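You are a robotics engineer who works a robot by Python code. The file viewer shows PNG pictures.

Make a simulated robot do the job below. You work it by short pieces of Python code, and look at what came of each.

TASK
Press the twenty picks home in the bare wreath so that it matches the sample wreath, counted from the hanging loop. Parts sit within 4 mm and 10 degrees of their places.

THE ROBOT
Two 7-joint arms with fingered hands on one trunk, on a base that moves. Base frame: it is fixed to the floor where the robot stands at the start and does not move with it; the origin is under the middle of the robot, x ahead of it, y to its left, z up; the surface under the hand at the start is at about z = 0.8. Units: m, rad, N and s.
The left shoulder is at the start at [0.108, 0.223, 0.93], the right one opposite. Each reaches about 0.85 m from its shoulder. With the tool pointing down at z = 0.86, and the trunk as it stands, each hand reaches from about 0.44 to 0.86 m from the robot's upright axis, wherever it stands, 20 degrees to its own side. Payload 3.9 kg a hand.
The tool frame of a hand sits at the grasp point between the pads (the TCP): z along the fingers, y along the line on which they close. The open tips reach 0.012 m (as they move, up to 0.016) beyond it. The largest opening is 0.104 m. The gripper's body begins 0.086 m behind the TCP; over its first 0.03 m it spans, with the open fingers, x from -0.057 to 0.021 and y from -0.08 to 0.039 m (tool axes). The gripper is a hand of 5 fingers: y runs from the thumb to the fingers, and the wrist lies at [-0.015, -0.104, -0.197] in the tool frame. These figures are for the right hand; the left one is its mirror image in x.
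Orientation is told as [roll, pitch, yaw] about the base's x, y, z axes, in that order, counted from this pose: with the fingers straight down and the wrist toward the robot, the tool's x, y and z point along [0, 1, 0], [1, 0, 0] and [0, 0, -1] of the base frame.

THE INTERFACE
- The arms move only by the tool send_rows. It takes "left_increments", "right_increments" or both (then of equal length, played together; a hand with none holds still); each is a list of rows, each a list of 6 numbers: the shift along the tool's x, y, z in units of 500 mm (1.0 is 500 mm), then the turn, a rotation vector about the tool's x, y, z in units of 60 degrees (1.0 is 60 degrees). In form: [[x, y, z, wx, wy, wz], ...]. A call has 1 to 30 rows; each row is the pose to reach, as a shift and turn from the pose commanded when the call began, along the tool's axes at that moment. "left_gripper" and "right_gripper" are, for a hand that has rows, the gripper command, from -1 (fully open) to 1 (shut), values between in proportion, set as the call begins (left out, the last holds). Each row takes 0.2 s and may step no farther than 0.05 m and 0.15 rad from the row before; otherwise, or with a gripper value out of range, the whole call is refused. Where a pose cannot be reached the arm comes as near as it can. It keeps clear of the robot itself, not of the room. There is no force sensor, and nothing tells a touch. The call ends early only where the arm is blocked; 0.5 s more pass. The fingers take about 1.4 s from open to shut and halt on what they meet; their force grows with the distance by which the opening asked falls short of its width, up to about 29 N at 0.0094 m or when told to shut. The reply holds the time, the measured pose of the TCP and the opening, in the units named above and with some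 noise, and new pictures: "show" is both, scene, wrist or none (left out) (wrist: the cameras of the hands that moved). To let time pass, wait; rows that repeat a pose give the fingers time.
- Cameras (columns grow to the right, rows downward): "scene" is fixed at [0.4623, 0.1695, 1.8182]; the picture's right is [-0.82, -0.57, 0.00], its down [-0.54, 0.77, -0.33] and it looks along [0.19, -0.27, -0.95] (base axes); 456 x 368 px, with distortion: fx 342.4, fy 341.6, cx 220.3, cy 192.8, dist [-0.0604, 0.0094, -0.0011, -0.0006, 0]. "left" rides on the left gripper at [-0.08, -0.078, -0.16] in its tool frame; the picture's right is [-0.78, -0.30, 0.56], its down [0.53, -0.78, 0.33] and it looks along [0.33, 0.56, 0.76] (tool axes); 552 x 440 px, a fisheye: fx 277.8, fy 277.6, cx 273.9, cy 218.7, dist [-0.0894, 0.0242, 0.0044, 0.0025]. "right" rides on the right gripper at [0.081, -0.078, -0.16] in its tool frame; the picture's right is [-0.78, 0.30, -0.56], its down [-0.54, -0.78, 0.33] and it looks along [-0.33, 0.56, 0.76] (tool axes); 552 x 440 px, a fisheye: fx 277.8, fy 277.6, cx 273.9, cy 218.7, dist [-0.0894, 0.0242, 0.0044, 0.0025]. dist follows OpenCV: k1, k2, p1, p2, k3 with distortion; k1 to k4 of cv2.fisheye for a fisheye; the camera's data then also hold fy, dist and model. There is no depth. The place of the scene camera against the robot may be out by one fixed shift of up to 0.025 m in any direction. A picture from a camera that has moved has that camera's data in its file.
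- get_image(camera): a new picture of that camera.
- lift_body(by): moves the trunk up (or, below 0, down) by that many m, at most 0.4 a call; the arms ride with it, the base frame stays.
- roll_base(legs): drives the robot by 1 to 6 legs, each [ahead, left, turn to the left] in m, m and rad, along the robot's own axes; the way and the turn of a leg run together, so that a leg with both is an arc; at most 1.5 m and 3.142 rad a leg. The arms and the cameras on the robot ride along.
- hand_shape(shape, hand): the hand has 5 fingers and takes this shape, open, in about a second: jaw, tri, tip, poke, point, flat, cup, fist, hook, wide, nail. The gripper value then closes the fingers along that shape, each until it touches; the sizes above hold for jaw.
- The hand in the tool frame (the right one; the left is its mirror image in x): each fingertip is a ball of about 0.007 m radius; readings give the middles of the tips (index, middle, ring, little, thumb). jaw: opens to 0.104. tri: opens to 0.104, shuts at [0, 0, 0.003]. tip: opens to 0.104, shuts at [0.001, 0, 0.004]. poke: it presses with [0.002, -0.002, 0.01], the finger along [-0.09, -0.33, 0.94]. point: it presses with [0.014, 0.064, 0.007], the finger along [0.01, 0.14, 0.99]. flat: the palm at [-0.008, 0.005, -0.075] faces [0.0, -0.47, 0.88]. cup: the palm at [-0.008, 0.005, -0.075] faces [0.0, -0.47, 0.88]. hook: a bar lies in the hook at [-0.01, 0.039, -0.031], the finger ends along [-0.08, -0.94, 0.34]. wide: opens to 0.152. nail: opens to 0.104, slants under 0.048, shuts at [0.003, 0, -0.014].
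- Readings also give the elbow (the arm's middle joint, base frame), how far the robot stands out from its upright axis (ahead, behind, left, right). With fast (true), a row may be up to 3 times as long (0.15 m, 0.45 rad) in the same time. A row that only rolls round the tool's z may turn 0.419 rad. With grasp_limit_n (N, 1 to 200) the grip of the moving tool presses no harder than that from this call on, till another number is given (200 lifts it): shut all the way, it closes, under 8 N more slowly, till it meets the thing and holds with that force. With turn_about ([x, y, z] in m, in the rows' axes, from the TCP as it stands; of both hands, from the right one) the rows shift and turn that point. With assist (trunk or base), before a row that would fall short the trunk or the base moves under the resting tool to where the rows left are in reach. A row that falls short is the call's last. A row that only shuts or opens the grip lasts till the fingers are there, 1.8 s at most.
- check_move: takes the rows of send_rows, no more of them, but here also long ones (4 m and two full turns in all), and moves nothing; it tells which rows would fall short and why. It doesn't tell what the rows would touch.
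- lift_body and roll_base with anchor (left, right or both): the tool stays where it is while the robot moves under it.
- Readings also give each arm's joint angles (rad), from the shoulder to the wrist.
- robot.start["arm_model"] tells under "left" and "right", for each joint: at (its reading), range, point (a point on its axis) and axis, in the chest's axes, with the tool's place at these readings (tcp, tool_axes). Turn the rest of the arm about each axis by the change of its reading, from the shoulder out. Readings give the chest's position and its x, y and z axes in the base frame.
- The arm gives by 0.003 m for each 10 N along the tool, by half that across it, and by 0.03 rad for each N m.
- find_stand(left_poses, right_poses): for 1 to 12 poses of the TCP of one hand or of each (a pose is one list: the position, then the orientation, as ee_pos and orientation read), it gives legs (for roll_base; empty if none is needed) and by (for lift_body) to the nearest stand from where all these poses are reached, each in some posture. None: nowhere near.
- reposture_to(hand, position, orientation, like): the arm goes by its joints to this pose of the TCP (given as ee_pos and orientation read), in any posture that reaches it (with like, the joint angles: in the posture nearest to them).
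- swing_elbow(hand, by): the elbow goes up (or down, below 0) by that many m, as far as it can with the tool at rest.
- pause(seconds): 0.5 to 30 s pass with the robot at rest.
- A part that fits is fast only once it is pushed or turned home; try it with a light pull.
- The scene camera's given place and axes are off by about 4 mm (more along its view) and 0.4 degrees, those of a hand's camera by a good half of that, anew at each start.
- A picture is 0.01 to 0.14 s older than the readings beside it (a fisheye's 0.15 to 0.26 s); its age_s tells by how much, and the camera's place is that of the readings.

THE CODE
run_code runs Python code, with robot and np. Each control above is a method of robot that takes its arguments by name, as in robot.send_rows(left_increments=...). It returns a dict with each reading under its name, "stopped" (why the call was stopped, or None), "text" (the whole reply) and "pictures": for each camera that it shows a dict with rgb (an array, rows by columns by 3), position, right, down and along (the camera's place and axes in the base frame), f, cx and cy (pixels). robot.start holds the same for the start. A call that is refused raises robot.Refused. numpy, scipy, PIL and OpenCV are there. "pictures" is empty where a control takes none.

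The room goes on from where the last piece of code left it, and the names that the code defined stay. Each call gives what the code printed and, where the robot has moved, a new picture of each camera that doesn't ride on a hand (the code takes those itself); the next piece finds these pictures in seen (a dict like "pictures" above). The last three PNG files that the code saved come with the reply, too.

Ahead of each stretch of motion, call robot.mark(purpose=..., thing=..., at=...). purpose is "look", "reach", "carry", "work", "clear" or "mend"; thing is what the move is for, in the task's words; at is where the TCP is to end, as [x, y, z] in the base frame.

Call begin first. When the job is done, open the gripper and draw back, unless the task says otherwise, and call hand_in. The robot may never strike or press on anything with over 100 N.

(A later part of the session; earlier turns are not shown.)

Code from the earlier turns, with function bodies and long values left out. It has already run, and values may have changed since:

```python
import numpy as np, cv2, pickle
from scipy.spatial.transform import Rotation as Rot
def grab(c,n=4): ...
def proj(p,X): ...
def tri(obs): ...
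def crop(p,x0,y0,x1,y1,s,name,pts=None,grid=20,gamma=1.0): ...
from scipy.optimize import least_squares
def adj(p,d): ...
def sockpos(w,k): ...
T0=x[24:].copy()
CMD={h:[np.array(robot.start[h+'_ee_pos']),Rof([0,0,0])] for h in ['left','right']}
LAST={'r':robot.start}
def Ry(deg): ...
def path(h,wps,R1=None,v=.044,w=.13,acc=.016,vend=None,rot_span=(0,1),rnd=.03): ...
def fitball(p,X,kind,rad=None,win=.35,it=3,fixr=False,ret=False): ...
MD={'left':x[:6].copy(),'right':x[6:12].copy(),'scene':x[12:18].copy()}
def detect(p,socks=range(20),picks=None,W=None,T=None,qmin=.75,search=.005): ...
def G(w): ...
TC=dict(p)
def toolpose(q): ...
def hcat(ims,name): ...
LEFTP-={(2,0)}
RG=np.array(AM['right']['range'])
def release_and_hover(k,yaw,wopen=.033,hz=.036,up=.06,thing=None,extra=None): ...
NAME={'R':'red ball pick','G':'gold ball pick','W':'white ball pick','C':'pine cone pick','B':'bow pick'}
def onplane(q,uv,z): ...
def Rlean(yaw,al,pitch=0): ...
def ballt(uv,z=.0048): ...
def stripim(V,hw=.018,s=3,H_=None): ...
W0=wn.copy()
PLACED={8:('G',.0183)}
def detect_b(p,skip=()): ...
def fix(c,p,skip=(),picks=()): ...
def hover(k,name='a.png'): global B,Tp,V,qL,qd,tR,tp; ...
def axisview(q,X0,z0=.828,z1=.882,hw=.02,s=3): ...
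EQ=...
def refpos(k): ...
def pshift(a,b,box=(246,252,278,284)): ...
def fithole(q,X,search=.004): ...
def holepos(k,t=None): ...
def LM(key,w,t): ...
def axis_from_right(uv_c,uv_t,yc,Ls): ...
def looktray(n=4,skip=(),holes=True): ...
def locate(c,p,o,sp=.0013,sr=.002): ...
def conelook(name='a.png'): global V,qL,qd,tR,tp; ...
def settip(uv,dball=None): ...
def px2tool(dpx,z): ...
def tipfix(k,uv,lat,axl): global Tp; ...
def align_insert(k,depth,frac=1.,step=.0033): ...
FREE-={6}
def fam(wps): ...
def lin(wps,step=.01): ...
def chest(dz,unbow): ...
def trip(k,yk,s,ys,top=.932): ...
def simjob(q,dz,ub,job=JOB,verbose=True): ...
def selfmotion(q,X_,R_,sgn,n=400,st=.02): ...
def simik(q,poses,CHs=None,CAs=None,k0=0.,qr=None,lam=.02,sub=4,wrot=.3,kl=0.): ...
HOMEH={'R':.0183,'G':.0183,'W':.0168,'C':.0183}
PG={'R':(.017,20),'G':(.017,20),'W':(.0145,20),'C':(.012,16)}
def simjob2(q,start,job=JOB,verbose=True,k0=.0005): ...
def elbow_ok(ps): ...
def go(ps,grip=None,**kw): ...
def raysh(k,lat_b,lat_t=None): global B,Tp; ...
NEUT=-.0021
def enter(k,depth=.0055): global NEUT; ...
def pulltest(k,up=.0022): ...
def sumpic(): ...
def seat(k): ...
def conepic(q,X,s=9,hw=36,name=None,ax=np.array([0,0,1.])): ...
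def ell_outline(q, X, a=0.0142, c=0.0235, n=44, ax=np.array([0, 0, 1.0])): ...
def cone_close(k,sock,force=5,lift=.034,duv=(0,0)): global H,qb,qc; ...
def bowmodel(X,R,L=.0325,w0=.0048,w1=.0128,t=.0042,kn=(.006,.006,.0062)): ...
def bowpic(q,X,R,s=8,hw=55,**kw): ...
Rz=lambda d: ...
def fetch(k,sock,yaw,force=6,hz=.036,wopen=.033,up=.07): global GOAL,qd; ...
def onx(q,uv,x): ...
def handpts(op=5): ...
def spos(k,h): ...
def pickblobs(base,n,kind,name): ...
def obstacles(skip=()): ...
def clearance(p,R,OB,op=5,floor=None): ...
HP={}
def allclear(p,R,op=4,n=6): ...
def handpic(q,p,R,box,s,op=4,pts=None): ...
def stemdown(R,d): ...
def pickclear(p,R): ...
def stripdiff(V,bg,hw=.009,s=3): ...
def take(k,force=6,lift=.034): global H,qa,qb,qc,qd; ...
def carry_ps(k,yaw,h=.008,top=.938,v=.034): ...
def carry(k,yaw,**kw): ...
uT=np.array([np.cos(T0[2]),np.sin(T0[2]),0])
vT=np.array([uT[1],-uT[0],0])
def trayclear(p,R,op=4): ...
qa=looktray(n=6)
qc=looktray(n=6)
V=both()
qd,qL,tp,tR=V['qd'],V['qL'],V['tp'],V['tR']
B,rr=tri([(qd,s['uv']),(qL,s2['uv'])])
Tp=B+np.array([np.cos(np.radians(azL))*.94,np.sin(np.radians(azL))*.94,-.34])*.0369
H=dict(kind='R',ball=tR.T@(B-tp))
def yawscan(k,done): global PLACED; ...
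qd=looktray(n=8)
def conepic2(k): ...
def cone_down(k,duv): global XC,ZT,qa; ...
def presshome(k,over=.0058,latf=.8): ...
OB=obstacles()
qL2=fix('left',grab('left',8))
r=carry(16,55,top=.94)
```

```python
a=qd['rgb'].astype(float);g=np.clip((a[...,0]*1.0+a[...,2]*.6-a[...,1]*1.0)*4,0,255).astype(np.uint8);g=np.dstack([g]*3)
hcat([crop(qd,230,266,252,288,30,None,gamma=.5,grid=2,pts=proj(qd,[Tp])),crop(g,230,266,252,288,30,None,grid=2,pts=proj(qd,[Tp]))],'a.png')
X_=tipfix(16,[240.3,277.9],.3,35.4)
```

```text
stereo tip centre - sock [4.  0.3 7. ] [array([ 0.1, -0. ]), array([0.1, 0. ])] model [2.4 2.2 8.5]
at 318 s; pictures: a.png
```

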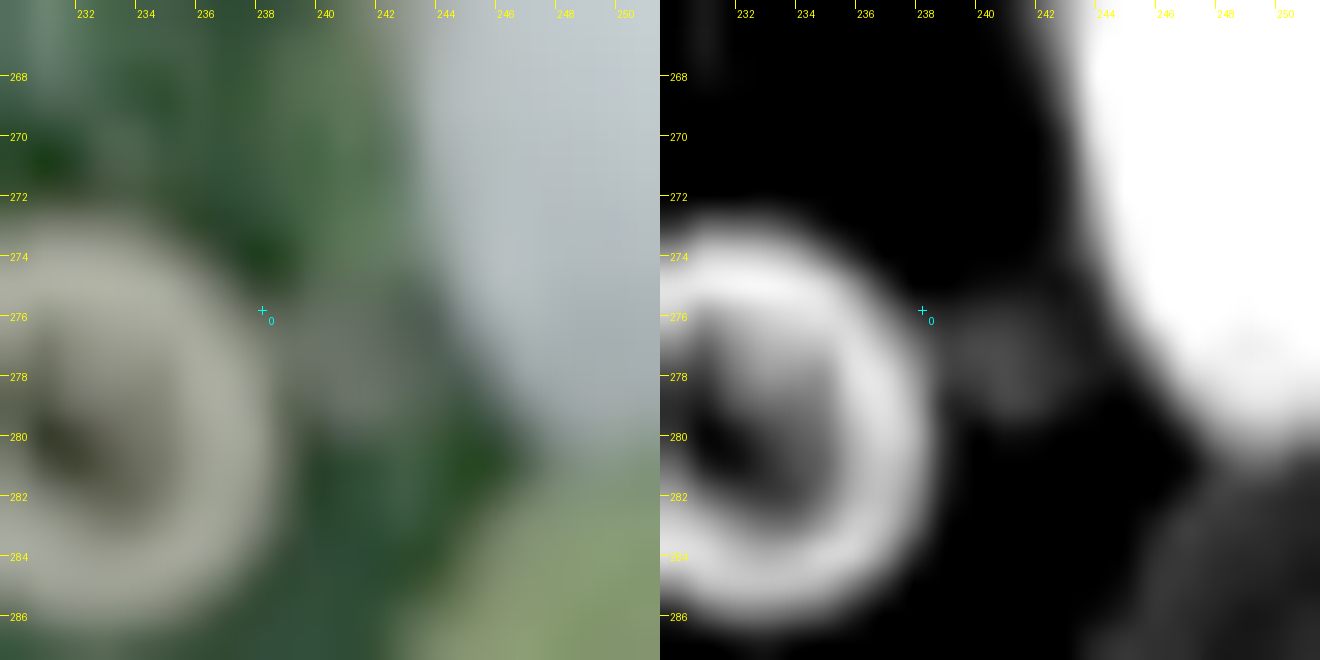

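```python
def usetip(k,uv,lat,axl,blat=0.):
    global B,Tp
    X_=tipfix(k,uv,lat,axl);Bw=tp+tR@H['ball'];l=tR@stripim(V)[1];H['ball']=H['ball']+tR.T@l*blat/1e3;B=tp+tR@H['ball'];d=(X_-B)/np.linalg.norm(X_-B);Tp=X_+d*.0016;H['tip']=tR.T@(Tp-tp)
    print('len',round(np.linalg.norm(Tp-B)*1e3,1),'dir',d.round(3),'tip-sock',((Tp-sockpos(W0,k))*1e3).round(1))
def align_insert(k,depth,frac=1.,step=.0033):
    S=sockpos(W0,k);c,R=CMD['right'];Tw=tp+tR@H['tip'];a_=tR@(H['tip']-H['ball']);a_/=np.linalg.norm(a_);cr=np.cross(a_,[0,0,-1.])*frac
    R2=Rot.from_rotvec(cr).as_matrix()@R if np.linalg.norm(cr)>.015 else R
    h=(Tw-S)[2];a=c+R@H['tip']-R2@H['tip']-np.r_[(Tw-S)[:2],0]
    robot.mark(purpose='work',thing=f"press the {NAME[H['kind']]} home in socket {k}",at=(a-[0,0,h+.02]).tolist())
    z0=max(0,min(.003,h-.005));n=int(np.ceil((h+depth-z0)/step));zs=list(np.linspace(z0,h+depth,n+1))
    if np.linalg.norm((Tw-S)[:2])>.0025:zs=[z0*.3]+[z0+.001]+zs[1:]
    return go([(a-[0,0,z],R2) for z in zs])
usetip(16,[240.7,277.7],.3,36.,-.6);print(seat(16))
```

```text
stereo tip centre - sock [4.3 0.4 6.6] [array([-0.3,  0.1]), array([-0.2, -0. ])] model [2.4 2.2 8.5]
len 39.0 dir [ 0.06  -0.036 -0.998] tip-sock [4.4 0.3 5. ]
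px [262.12 267.95] shift [-0.   0.3 -0.1] stereo-model [-0.4 -0.1  0.7]
n 6 0.1 12 0.12 tool-cmd [ 2.1  2.7 -1.2] tip-sock [-0.2 -0.8 -4.1] head-sock [-0.2 -0.6 34.8]
strip +x is world [ 0.84  0.54 -0.  ]
ENTER True shift 0.3 give 1.2 depth 4.1
px [262.59 267.66] shift [-0.2  0.3 -0.2] stereo-model [-1.9 -0.5  3.1]
n 6 0.14 13 0.2 tool-cmd [2.6 3.3 3.9] tip-sock [  0.9   0.6 -22.1] head-sock [ 0.8  0.6 16.9]
strip +x is world [0.84 0.54 0.  ]
PRESS True give 5.7 h 16.9 w 0.0196
px [262.11 268.47] shift [ 0.  -0.6  0.3] stereo-model [ 2.4  0.6 -4.1]
n 0 -1 12 0.13 tool-cmd [ 2.1 -1.6 -1.8] tip-sock [ -0.1  -5.1 -20.2] head-sock [-0.2 -4.8 18.8]
strip +x is world [ 0.84  0.54 -0.  ]
PULL False give -0.0 h 18.8 w 0.019
False
at 321 s; pictures: scene, a.png
```

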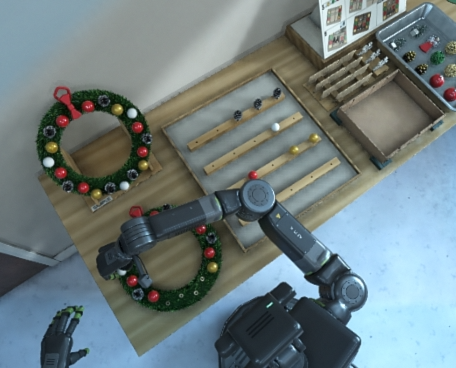

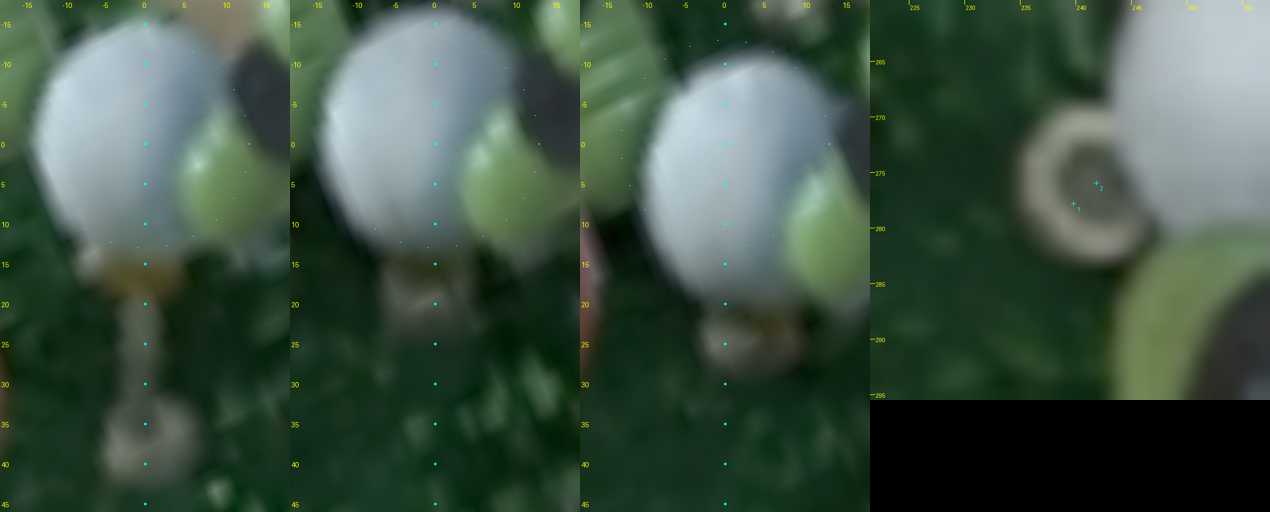

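```python
def refit_wreath(apply=True):
    global W0
    p=grab('scene',8);q=adj(p,MD['scene']);pts=[]
    for it in range(2):
        o=detect(q,socks=FREE,picks=[],qmin=.8,search=.007 if it==0 else .003);o.update(detect_b(q,()))
        f=lambda x:np.concatenate([proj(q,LM(k,np.r_[x[0],x[1],W0[2],x[2],W0[4:]],T0))[0]-v['uv'] for k,v in o.items()])
        S_=least_squares(f,[W0[0],W0[1],W0[3]],loss='soft_l1',f_scale=.3,x_scale=1e-3);print(len(o),'shift mm',((S_.x[:2]-W0[:2])*1e3).round(1),'deg',np.degrees(S_.x[2]-W0[3]).round(2),'rms',np.sqrt(np.mean(S_.fun**2)).round(2))
        if not apply:return
        W0=W0.copy();W0[[0,1,3]]=S_.x
refit_wreath();hover(16);print((qd['e']*1e3).round(1),(qL['e']*1e3).round(1),((np.array(LAST['r']['right_ee_pos'])-CMD['right'][0])*1e3).round(1))
```

```text
8 shift mm [-1.4 -3.1] deg -0.04 rms 0.13
8 shift mm [ 0. -0.] deg 0.0 rms 0.13
px [262.08 268.44] shift [0. 0. 0.] stereo-model [-0.8 -0.2  1.4]
n 6 0.12 12 0.13 tool-cmd [ 1.5  0.5 -4.5] tip-sock [  0.6   0.2 -22.9] head-sock [ 0.6  0.4 16. ]
strip +x is world [ 0.84  0.55 -0.  ]
[-2.2 -0.7  2.4  1.2 -0.4  0.8] [-0.1 -1.4  0.6 -0.6  0.1  0.8] [ 1.   1.1 -1.5]
at 321 s; pictures: a.png
```

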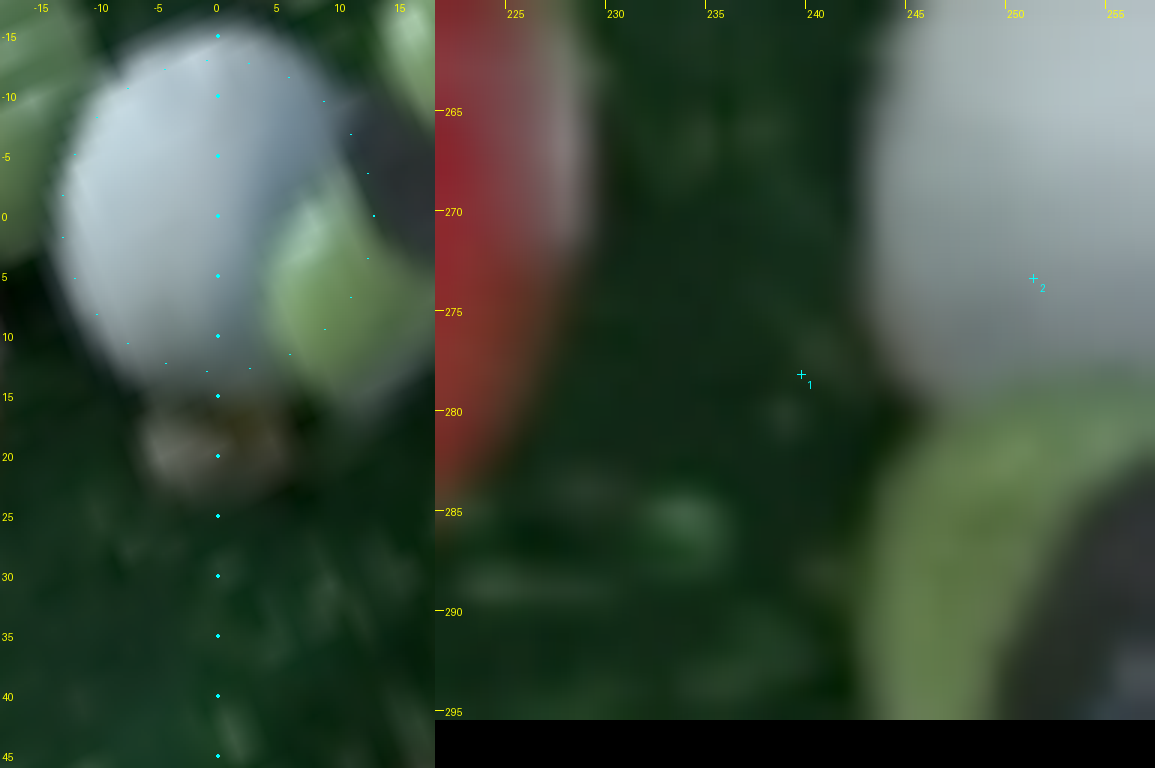

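```python
FREE.discard(16);PLACED[16]=('W',.0168);pulltest.__defaults__=(.0018,);OFFW=np.array([0,.0005,-.001])
def cone_hover(k,yaw):
    global qd
    release_and_hover(k,yaw,wopen=.032,hz=.042,up=.08);qd=looktray(n=8);print(list(qd['o']),round(qd['rms'],2),(qd['e']*1e3).round(1),LAST['r']['right_elbow'],LAST['r']['right_joint angles']);refit_wreath();conepic2(k)
k=(3,2);cone_hover(k,15)
```

```text
[('p', (2, 3)), ('h', (1, 2)), ('h', (2, 1)), ('h', (3, 1)), ('h', (2, 0)), ('h', (3, 0)), ('h', (2, 2))] 0.13 [ 0.4 -0.4  1.1  0.2  0.   0.4] [0.3976, -0.3451, 0.9769] [2.164, 0.953, -1.333, 0.892, 1.679, -1.398, -0.426]
16 shift mm [-0.2 -0.2] deg 0.04 rms 0.14
16 shift mm [-0. -0.] deg -0.0 rms 0.14
{('b', 8): [-0.2, 0.1], ('b', 7): [-0.1, -0.0], ('b', 5): [-0.0, -0.3], ('b', 3): [0.0, 0.2], ('b', 15): [-0.1, -0.1], ('b', 1): [0.1, -0.3], ('b', 13): [0.1, -0.2], ('b', 16): [-0.2, 0.2]}
at 327 s; pictures: scene, a.png
```

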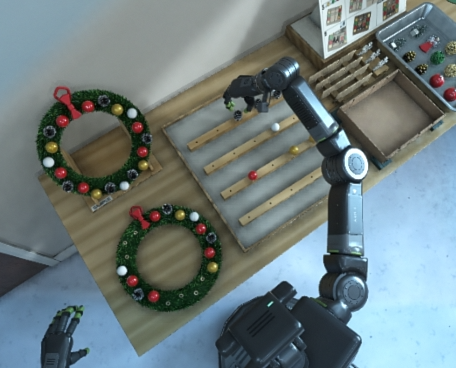

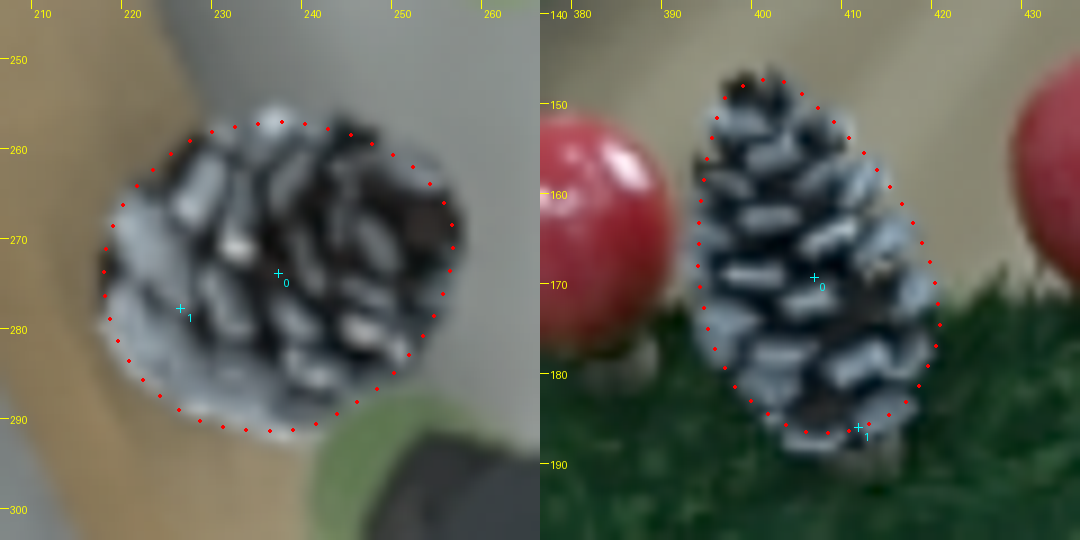

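```python
EQ['C']=np.array([.0005,.0003,.009])
def cone_take(k,sock,duv=(0,0)):
    global qa
    cone_down(k,list(duv));tp,tR=toolpose(qa);c,R=CMD['right'];zt=np.mean([tp[2],c[2],LAST['r']['right_ee_pos'][2]])-XC[2]
    e=ballt(proj(qa,XC)[0],zt)-(EQ['C']-[0,0,.0032]);print('e',(e*1e3).round(1))
    if np.hypot(*e[:2])>.0015 or abs(e[2])>.0018:go([(c+R@e,R)]);qa=looktray(n=8,skip=[k]);print('corrected')
    cone_close(k,sock)
cone_take(k,18)
```

```text
n 6 err [-1.1 -0.1 -0.1] z pnp/cmd/read [ 8.9 10.  10. ] px [262.1 268.1] want [260.8 267.3]
e [-1.5  0.2  0.7]
closed 0.019 [ 16.1  16.6 -18.5]
lifted 0.0195 [ 15.4  16.6 -18.5]
shift on closing (array([0.4, 0.8]), 0.86) on lifting (array([0.2, 0.6]), 0.77) ref [-0.6  0.2  8.9]
tip px if straight [236.6 278.3] [-1.4658 -0.529   8.9436]
at 331 s; pictures: scene, a.png
```

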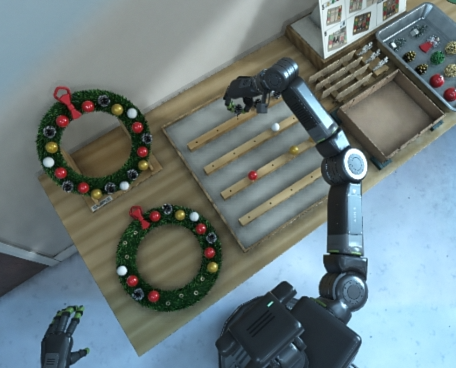

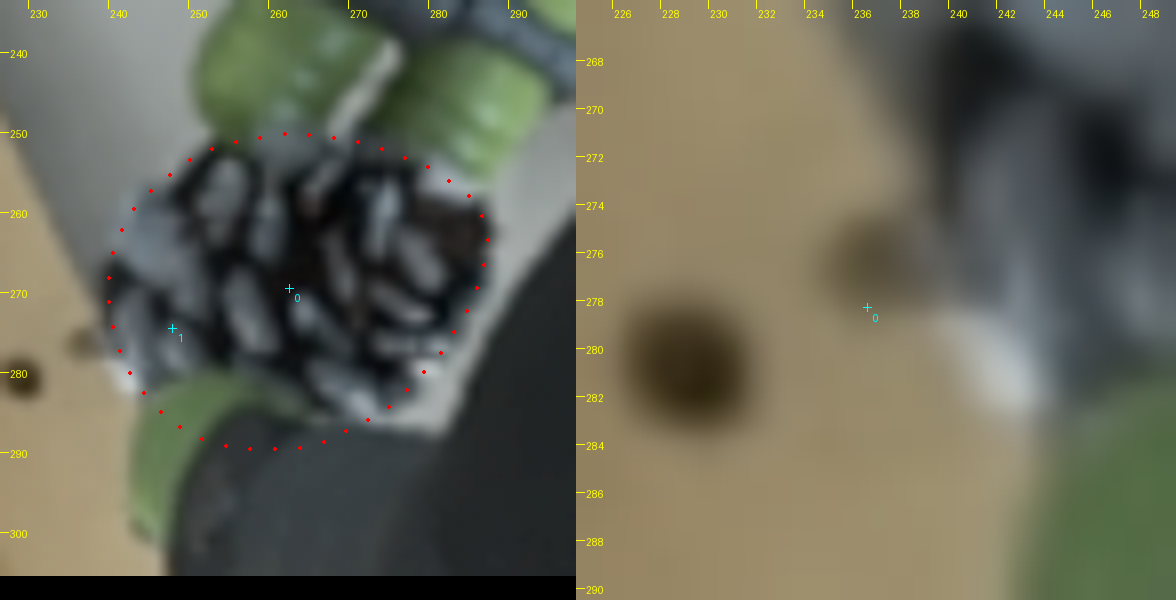

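```python
def carry(k,yaw,**kw):
    global OB
    ps=carry_ps(k,yaw,**kw);OB=obstacles();L_=lin([tuple(CMD['right'])]+ps,.01);a=min(clearance(p_,R_,OB,op=1)[0] for p_,R_ in L_);b=min(pickclear(p_,R_) for p_,R_ in L_[:-6]);print('room',round(a[0]*1e3),a[1],a[2],round(b[0]*1e3),b[1])
    assert a[0]>.008 and b[0]>.007
    r=go(ps);print(r['right_joint angles'],r['right_elbow'],r['right_grip_width']);return r
settip([236.9,276.4]);r=carry(18,45,top=.94);hover(18);print(pshift(qc,qd))
```

```text
tip-head [ 1.1  1.1 38.5]
room 45 index ring 35 pick2
[2.162, 0.148, -1.398, 1.138, 1.597, -1.234, 0.113] [0.5438, -0.1331, 1.0035] 0.0182
n 6 0.15 14 0.14 tool-cmd [ 0.7  0.4 -2.1] tip-sock [0.7 0.1 6.9] head-sock [ 0.7 -0.1 45.4]
strip +x is world [0.83 0.56 0.  ]
(array([0.4, 1. ]), 0.78)
at 337 s; pictures: scene, a.png
```

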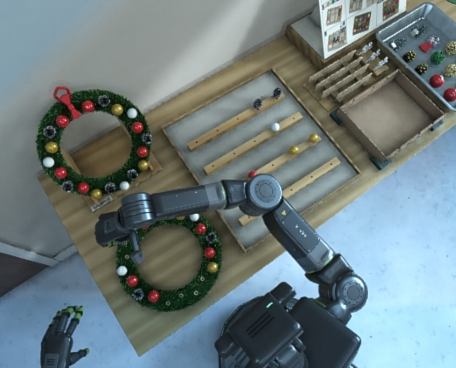

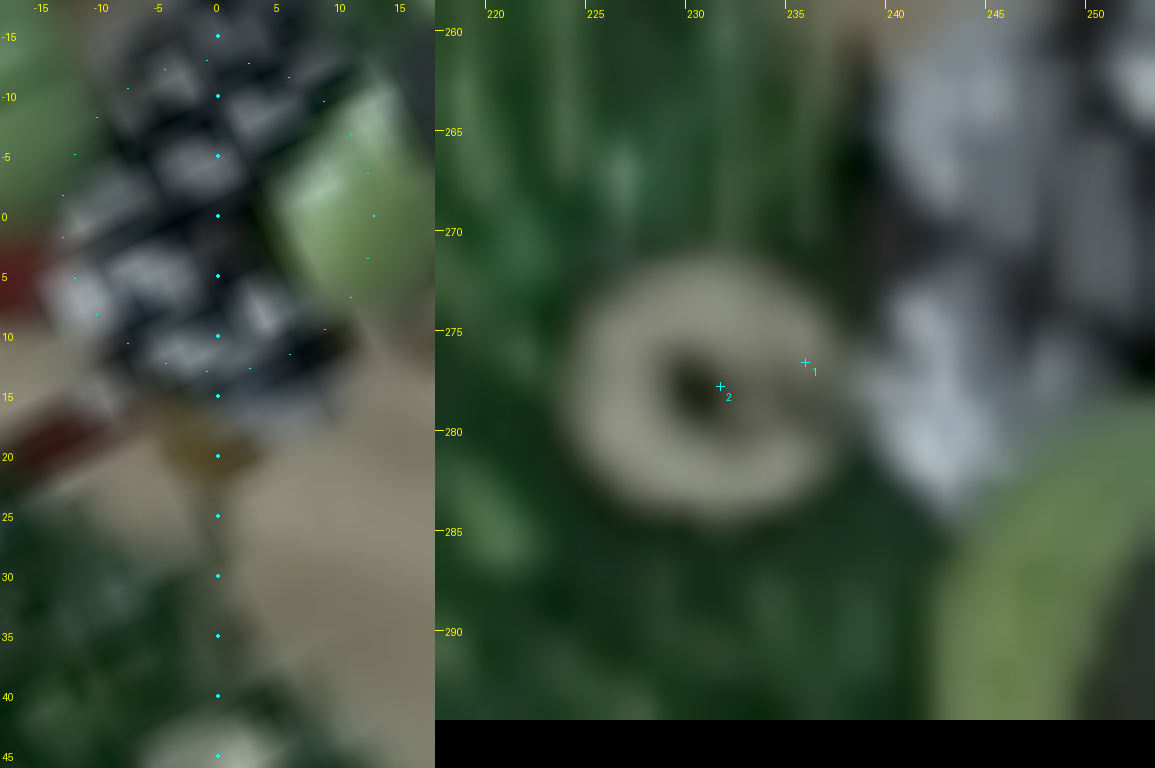

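```python
tc=adj(TC,MD['right']);H['ball']=ballt(proj(tc,H['ball'])[0]+[.4,1.],H['ball'][2]+.0007);usetip(18,[236.,278.3],-.2,37.3,0.);print(seat(18))
conepic(qL,sockpos(W0,18)+[0,0,.0215],s=9,hw=30).save('b.png')
```

```text
stereo tip centre - sock [ 0.7 -1.1  6.7] [array([ 0.5, -0.3]), array([0.3, 0. ])] model [0.7 0.  8.5]
len 39.6 dir [-0.011 -0.007 -1.   ] tip-sock [ 0.7 -1.1  5.1]
n 6 0.18 13 0.16 tool-cmd [ 0.1 -0.6  0.4] tip-sock [-0.5 -0.9 -3. ] head-sock [-0.1 -0.7 36.6]
strip +x is world [ 0.83  0.56 -0.01]
ENTER False shift 0.1 give 2.5 depth 3.0
False
at 338 s; pictures: scene, a.png, b.png
```

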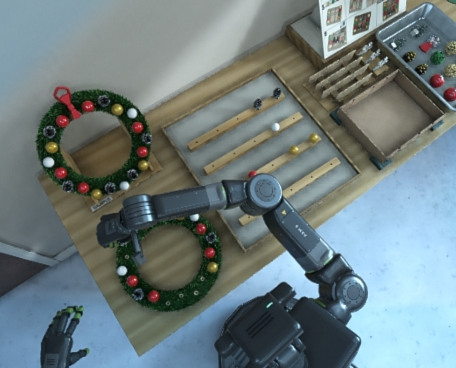

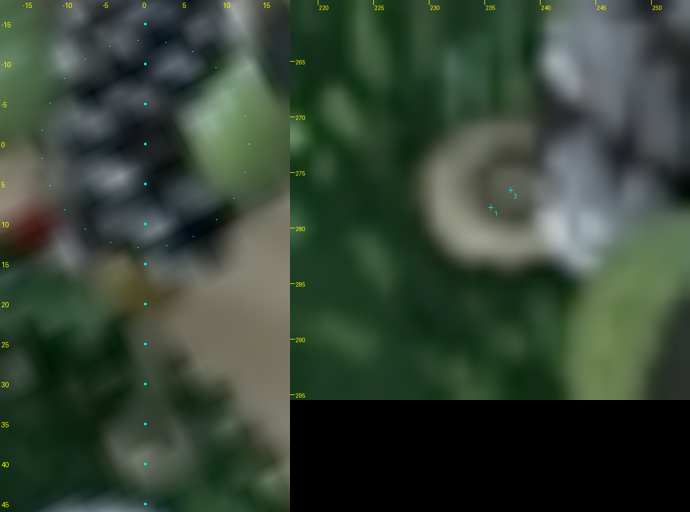

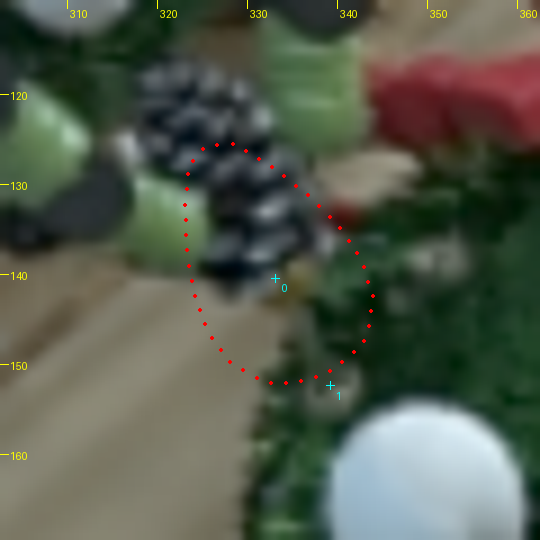

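```python
print(((np.array(LAST['r']['right_ee_pos'])-CMD['right'][0])*1e3).round(1));NEUT=-.0015
ok=presshome(18);print(ok and pulltest(18));sumpic();conepic(qL,sockpos(W0,18)+[0,0,.0215],s=9,hw=30).save('b.png')
```

```text
[-0.6  0.2  0.9]
n 6 0.2 14 0.18 tool-cmd [0.  0.2 4.5] tip-sock [ -0.5   0.3 -21.1] head-sock [-0.1  0.6 18.5]
strip +x is world [ 0.83  0.56 -0.01]
pshift (array([1.6, 0.2]), 0.78)
PRESS True give 6.0 h 18.5 w 0.0185
n 6 0.22 13 0.18 tool-cmd [ 0.1 -0.  -2.3] tip-sock [ -0.7  -0.1 -20.1] head-sock [-0.   0.3 19.5]
strip +x is world [ 0.83  0.56 -0.02]
pshift (array([-1.,  0.]), 0.84)
PULL True give -0.8 h 19.5 w 0.0169
True
at 341 s; pictures: scene, a.png, b.png
```

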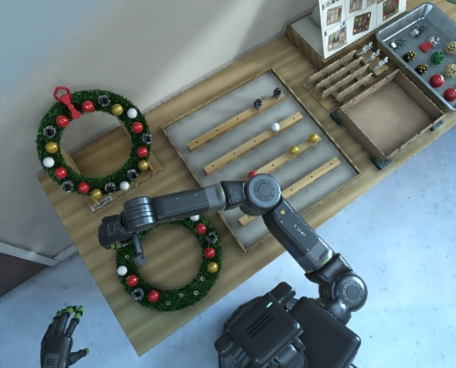

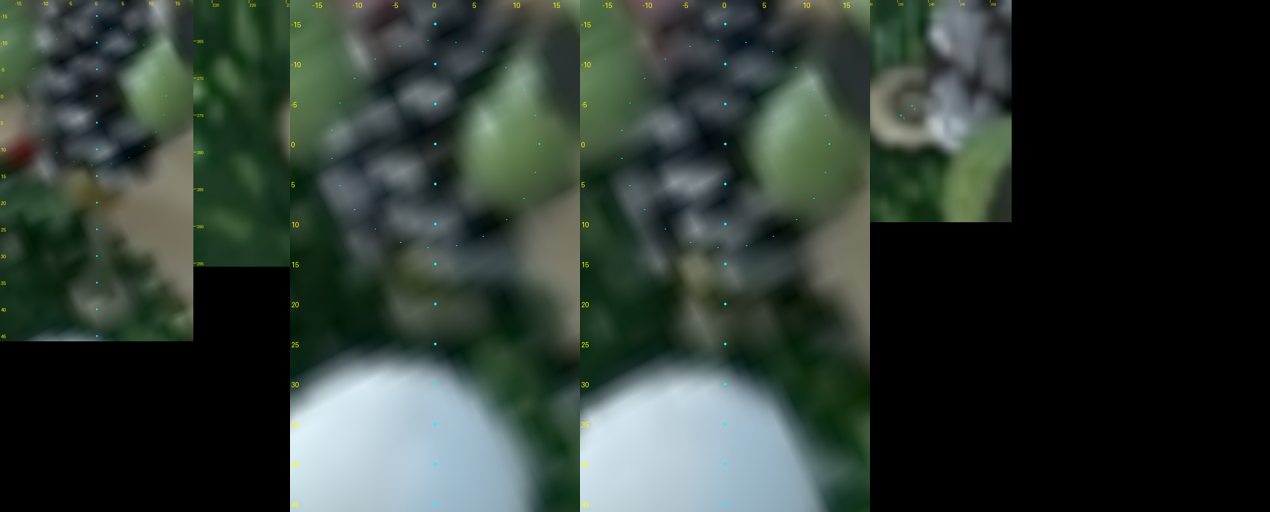

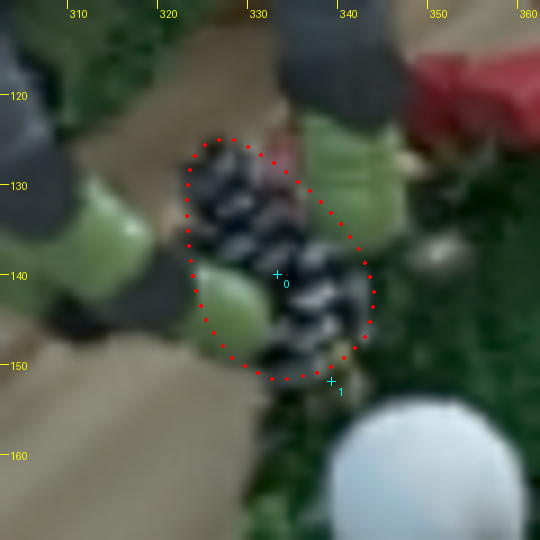

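```python
fetch((1,3),17,10,up=.08);refit_wreath()
qL2=fix('left',grab('left',8));hcat([conepic(qL2,sockpos(W0,j)+[0,0,.0215],s=12,hw=22) for j in (18,2,6)],'b.png')
```

```text
open px [260.3 268.3] n 13 err [-0.3 -0.  -0.5] z pnp/cmd/read [np.float64(6.5), np.float64(6.7), np.float64(4.8)]
closed 0.0254 [ 19.1  20.1 -19.7]
lifted 0.0259 [ 19.1  20.1 -20.1]
closed px [262.2 267.1] lifted px [262.1 267.5] dist 0.1954
tip px if straight [237.9 276. ] [-0.6043  0.742   5.9996]
[2.082, 1.618, -1.162, 1.731, 1.761, -1.484, -0.14] [0.1932, -0.3921, 0.9273]
15 shift mm [ 0.1 -0.2] deg -0.17 rms 0.18
15 shift mm [ 0. -0.] deg -0.0 rms 0.17
at 351 s; pictures: scene, a.png, b.png
```

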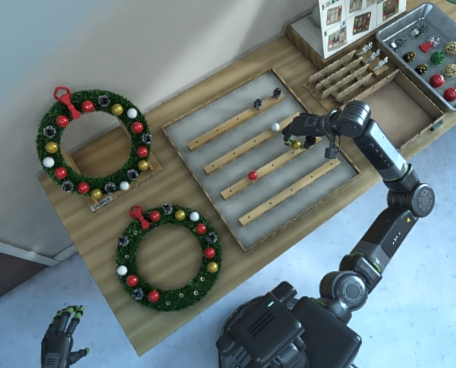

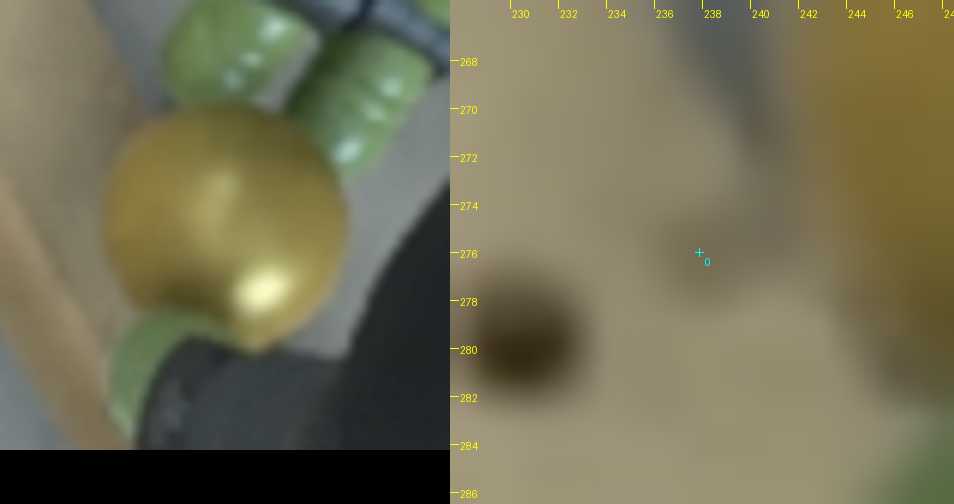

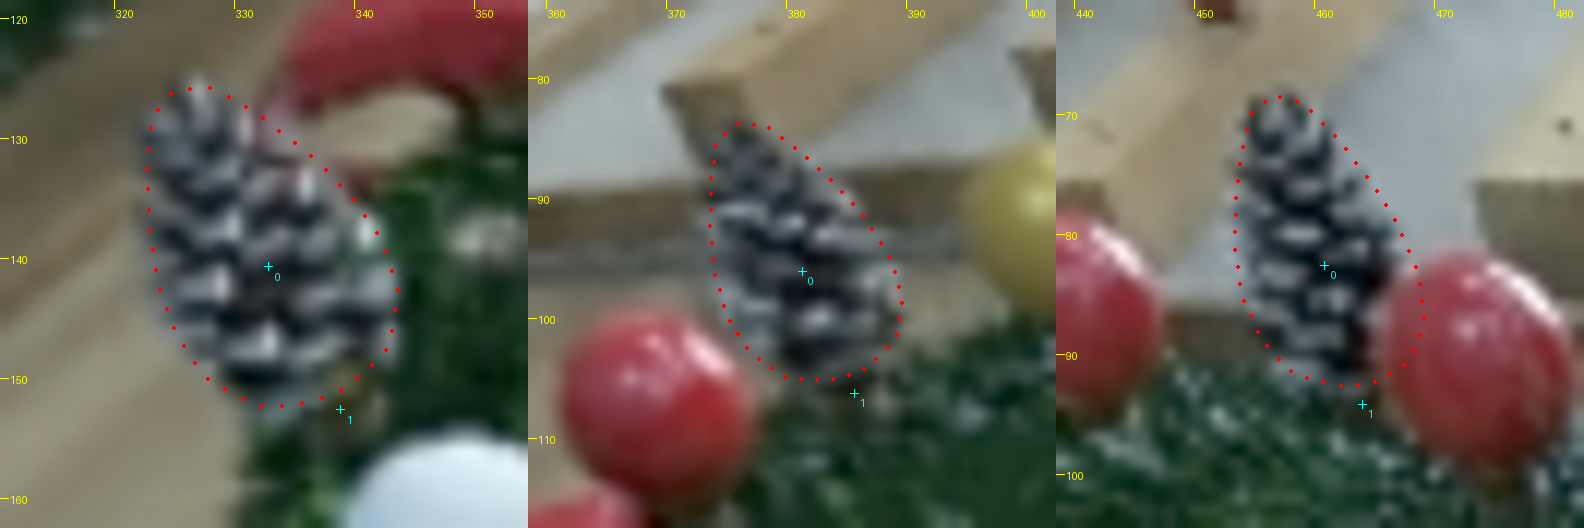

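```python
settip([238.2,276.2]);r=carry(17,42,top=.94);hover(17)
```

```text
tip-head [ 0.3 -0.7 38.5]
room 23 middle pick18 30 rack11
[2.112, 0.162, -1.323, 1.321, 1.454, -1.248, 0.344] [0.5443, -0.1409, 0.9853] 0.0223
Traceback (most recent call last):
  File "code189", line 1, in <module>
    settip([238.2,276.2]);r=carry(17,42,top=.94);hover(17)
                                                 ~~~~~^^^^
  File "code63", line 11, in hover
    Bs,s,dr=stereo_ball(B,kind,RAD[kind]);Bn=qd['position']+s['d']*((B-qd['position'])@s['d']);dl=tR.T@(Bn-B);H['ball']=H['ball']+dl;H['tip']=H['tip']+dl
            ~~~~~~~~~~~^^^^^^^^^^^^^^^^^^
  File "code53", line 4, in stereo_ball
    s=fitball(qd,B0,kind,rad=rad,win=.35);D0=(B0-qd['position'])@s['d'];Ds=D0+np.arange(-.012,.0121,.0004);sc=[]
                                                                 ~^^^^^
TypeError: 'NoneType' object is not subscriptable
at 356 s; pictures: scene
```

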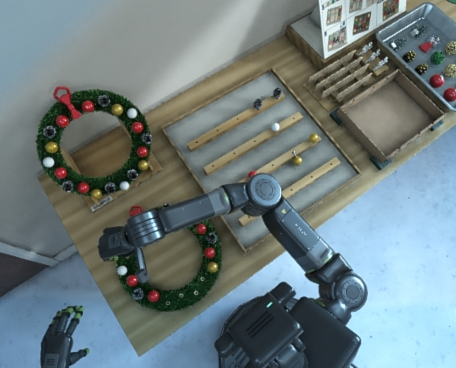

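```python
ps_=grab('scene',12);qs_=adj(ps_,MD['scene']);XG=onplane(qs_,np.array([297.,160.]),.824);sG=fitball(qs_,XG,'G');XG=onplane(qs_,sG['uv'],.8229);print(sG['uv'],XG,'u from rack1 axis',(XG-holepos((1,3)))@uT,'v',(XG-holepos((1,3)))@vT)
w=proj(qL,XG)[0].round().astype(int);print(w)
hcat([crop(qs_,275,130,325,180,16,None,gamma=.8,grid=5,pts=proj(qs_,[XG,holepos((1,3))])),crop(qL,w[0]-25,max(0,w[1]-25),w[0]+25,w[1]+25,16,None,gamma=.7,grid=5,pts=proj(qL,[XG]))],'a.png')
```

```text
[297.16   160.3421] [ 0.5251 -0.3646  0.8229] u from rack1 axis -0.029339870945673266 v -0.0014175058071768769
[477  50]
at 356 s; pictures: a.png
```

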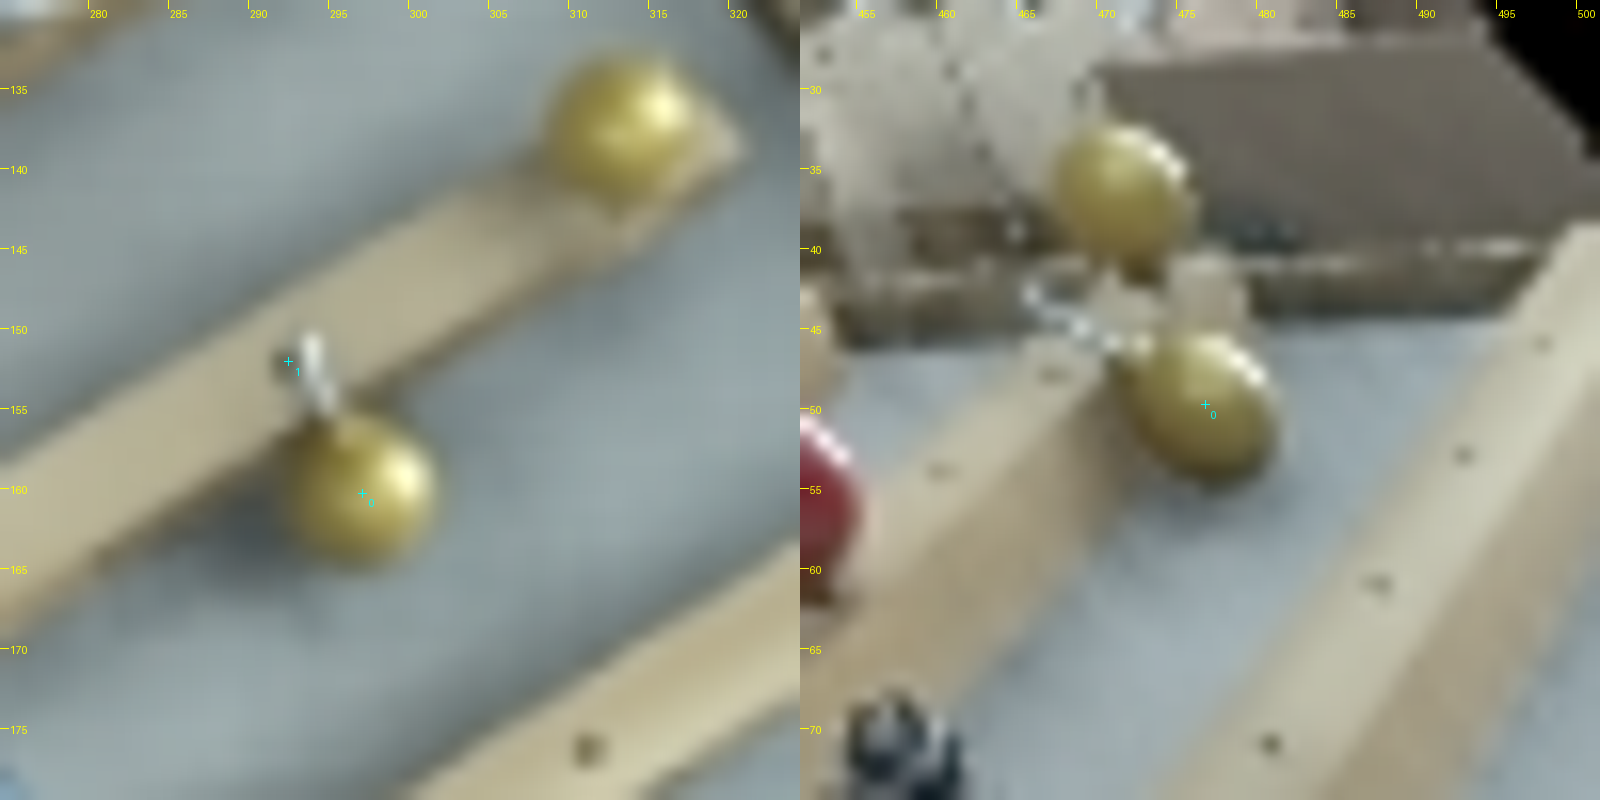

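```python
s2=fitball(qL,XG,'G',fixr=True);print(tri([(qs_,sG['uv']),(qL,s2['uv'])]));Tg,rr=tri([(qs_,np.array([293.9,151.])),(qL,np.array([465.9,42.8]))]);dG=Tg-XG;print(dG*1e3,np.linalg.norm(dG),rr);dG/=np.linalg.norm(dG);print('az',np.degrees(np.arctan2(dG[1],dG[0])),'el',np.degrees(np.arcsin(dG[2])))
OB=obstacles();c0,R0c=CMD['right'];qn=LAST['r']['right_joint angles'];bt=np.array([.001,-.0004,.0075]);cand=[]
for yaw in (50,60,70,80):
  for al in (20,35,45):
    for pt in (0,):
        R_=Rlean(yaw,al,pt);d=R_.T@dG;p=XG-R_@bt;cl=trayclear(p,R_);P,N=HP[4];st=min(np.min(np.linalg.norm(P[:,:3]-(bt+d*t),axis=1)-P[:,3]) for t in (.02,.03,.0385))-.002
        o=simik(qn,lin([(c0,R0c),(np.r_[c0[:2],.94],R0c),(p-R_[:,2]*.06+[0,0,.05],R_),(p,R_)],.03)[::2]+[(p,R_)],k0=.0005,kl=.03,sub=3);Q=np.array([a[0] for a in o]);err=max(a[1] for a in o[-3:])
        print(yaw,al,pt,cl,round(clearance(p,R_,OB,op=4)[0][0]*1e3),'stem gap',round(st*1e3,1),d.round(2),round(err,3),np.minimum(Q-RG[:,0],RG[:,1]-Q).min().round(2),Q[-1].round(1),o[-1][2].round(2))
print('insertion at 12')
S=sockpos(W0,12)
for res_ in (28,37):
  for yaw in (-60,-45,-30,60,75,90,105):
    R_=Rlean(yaw,-res_,0);p=S+[0,0,.0183]-R_@bt;b=clearance(p,R_,OB,op=4)[0];w=[(c0,R0c),(np.array([.68,.13,.92]),Ry(40)),(p+[0,0,.06],R_),(p,R_)]
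    o=simik(qn,lin(w,.025),k0=.0005,kl=.03,sub=3);Q=np.array([a[0] for a in o]);print(res_,yaw,round(b[0]*1e3),b[1],b[2],round(max(a[1] for a in o),3),np.minimum(Q-RG[:,0],RG[:,1]-Q).min().round(2),o[-1][2].round(2))
```

```text
(array([ 0.5254, -0.3646,  0.823 ]), [array([-0.1, -0.1]), array([0.1, 0. ])])
[ 25.2889 -10.4425  22.9977] 0.035741698448267946 [array([-0.4, -0.3]), array([ 0.5, -0. ])]
az -22.437140489202662 el 40.04899298235259
50 20 0 (np.float64(-3.5), np.str_('middle'), 'rack1') 48 stem gap 11.8 [-0.91  0.23 -0.36] 0.0 0.47 [ 1.9  1.8 -1.3  1.9  2.  -1.2 -1.1] [ 0.13 -0.38  0.94]
50 35 0 (np.float64(-1.5), np.str_('middle'), 'rack1') 52 stem gap 12.0 [-0.97  0.23 -0.11] 0.0 0.34 [ 2.   2.  -1.4  2.1  1.9 -1.  -1.1] [ 0.09 -0.36  0.92]
50 45 0 (np.float64(0.1), np.str_('middle'), 'rack1') 53 stem gap 12.5 [-0.97  0.23  0.06] 0.0 0.21 [ 2.1  2.1 -1.5  2.2  1.7 -0.8 -1.2] [ 0.06 -0.34  0.91]
60 20 0 (np.float64(0.2), np.str_('middle'), 'rack1') 42 stem gap 14.3 [-0.93  0.1  -0.35] 0.0 0.38 [ 1.9  1.8 -1.2  1.8  2.1 -1.3 -1.3] [ 0.14 -0.38  0.94]
60 35 0 (np.float64(2.2), np.str_('middle'), 'rack1') 47 stem gap 14.6 [-0.99  0.1  -0.09] 0.0 0.38 [ 2.   1.9 -1.4  2.   2.1 -1.  -1.4] [ 0.09 -0.36  0.93]
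60 45 0 (np.float64(3.2), np.str_('index'), 'felt') 49 stem gap 15.1 [-0.99  0.1   0.08] 0.0 0.26 [ 2.1  2.  -1.5  2.1  2.  -0.9 -1.5] [ 0.07 -0.35  0.91]
70 20 0 (np.float64(4.2), np.str_('middle'), 'rack1') 37 stem gap 16.8 [-0.94 -0.03 -0.34] 0.0 0.29 [ 1.8  1.7 -1.2  1.7  2.2 -1.4 -1.5] [ 0.15 -0.38  0.94]
70 35 0 (np.float64(4.7), np.str_('index'), 'felt') 42 stem gap 17.1 [-1.   -0.03 -0.09] 0.0 0.43 [ 1.9  1.9 -1.3  1.9  2.2 -1.1 -1.6] [ 0.1  -0.37  0.93]
70 45 0 (np.float64(3.2), np.str_('index'), 'felt') 44 stem gap 17.5 [-1.   -0.03  0.09] 0.0 0.31 [ 2.   2.  -1.5  2.   2.2 -1.  -1.8] [ 0.07 -0.35  0.92]
80 20 0 (np.float64(6.9), np.str_('thumb'), 'rack1') 31 stem gap 16.6 [-0.92 -0.16 -0.35] 0.0 0.18 [ 1.7  1.7 -1.1  1.6  2.3 -1.5 -1.6] [ 0.17 -0.39  0.94]
80 35 0 (np.float64(4.7), np.str_('index'), 'felt') 35 stem gap 17.4 [-0.98 -0.16 -0.1 ] 0.0 0.47 [ 1.8  1.9 -1.3  1.8  2.3 -1.3 -1.8] [ 0.12 -0.37  0.94]
80 45 0 (np.float64(3.2), np.str_('index'), 'felt') 38 stem gap 18.0 [-0.98 -0.16  0.07] 0.0 0.36 [ 2.   2.  -1.4  1.9  2.4 -1.1 -2. ] [ 0.09 -0.36  0.93]
insertion at 12
28 -60 10 middle ring 0.002 0.0 [ 0.51 -0.03  1.1 ]
28 -45 8 index pick13 0.0 0.12 [ 0.53 -0.07  1.07]
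28 -30 3 index pick13 0.0 0.19 [ 0.54 -0.11  1.03]
28 60 -3 middle pick13 0.0 0.62 [ 0.53 -0.18  0.9 ]
28 75 3 ring pick13 0.0 0.57 [ 0.54 -0.15  0.9 ]
28 90 2 little pick14 0.0 0.4 [ 0.55 -0.12  0.9 ]
28 105 6 ring pick13 0.0 0.22 [ 0.56 -0.08  0.91]
37 -60 8 middle ring 0.007 0.0 [ 0.53 -0.04  1.05]
37 -45 8 middle ring 0.0 0.05 [ 0.54 -0.08  1.04]
37 -30 4 index pick13 0.0 0.19 [ 0.55 -0.13  0.99]
37 60 -5 middle pick13 0.0 0.62 [ 0.53 -0.18  0.88]
37 75 -2 ring pick13 0.0 0.53 [ 0.54 -0.15  0.88]
37 90 -6 little pick14 0.0 0.33 [ 0.55 -0.1   0.89]
37 105 -2 little pick14 0.0 0.13 [ 0.56 -0.06  0.91]
at 356 s; pictures: none, as the robot has not moved
```

```python
c,Rc=CMD['right'];RA=Rlean(73,35,0);pG=XG-RA@bt;dr=-RA[:,2]+[0,0,.4];dr/=np.linalg.norm(dr);pre=pG+dr*.034
ps=path('right',[np.r_[c[:2]+[-.01,-.005],.94],pG+dr*.09+[0,.02,.02],pre],RA,rnd=[.03,.05],rot_span=(.25,.92))
L_=lin([(c,Rc)]+ps,.01);print(len(ps),min(clearance(p_,R_,OB,op=5)[0] for p_,R_ in L_),elbow_ok(ps))
robot.mark(purpose='mend',thing='fallen gold ball pick in the tray',at=pG.tolist())
r=go(ps,G(.031),grasp_limit_n=12);print(r['right_joint angles'],r['right_elbow'])
LEFTP.discard((1,3));qd=looktray(n=8,skip=[(1,3)]);tp,tR=toolpose(qd);print(list(qd['o']),qd['rms'],((tp-pre)*1e3).round(1),((np.array(r['right_ee_pos'])-pre)*1e3).round(1))
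s=fitball(qd,XG,'G',fixr=True);X_,rr=tri([(qd,s['uv']),(qs_,sG['uv']),(qL,s2['uv'])]);print(s['n'],X_,rr,onplane(qd,s['uv'],.8229))
u=s['uv'].round().astype(int);crop(qd,u[0]-50,u[1]-45,u[0]+70,u[1]+55,8,'a.png',gamma=.7,grid=10,pts=proj(qd,[XG,XG+dG*.037]))
```

```text
19 (np.float64(0.027109124975558542), np.str_('middle'), np.str_('pick18')) 0.9521414387455361
[2.007, 1.908, -1.265, 1.871, 2.243, -1.292, -1.606] [0.1046, -0.3692, 0.9202]
[('p', (1, 4)), ('h', (0, 4)), ('h', (0, 3)), ('h', (0, 2))] 0.2553020024385619 [ 0.6  0.1 -1.2] [ 0.9 -1.6 -0.6]
73 [ 0.5253 -0.3648  0.8227] [array([0.4, 0.2]), array([-0.1, -0. ]), array([0.2, 0.1])] [ 0.5243 -0.3648  0.8229]
at 360 s; pictures: scene, a.png
```

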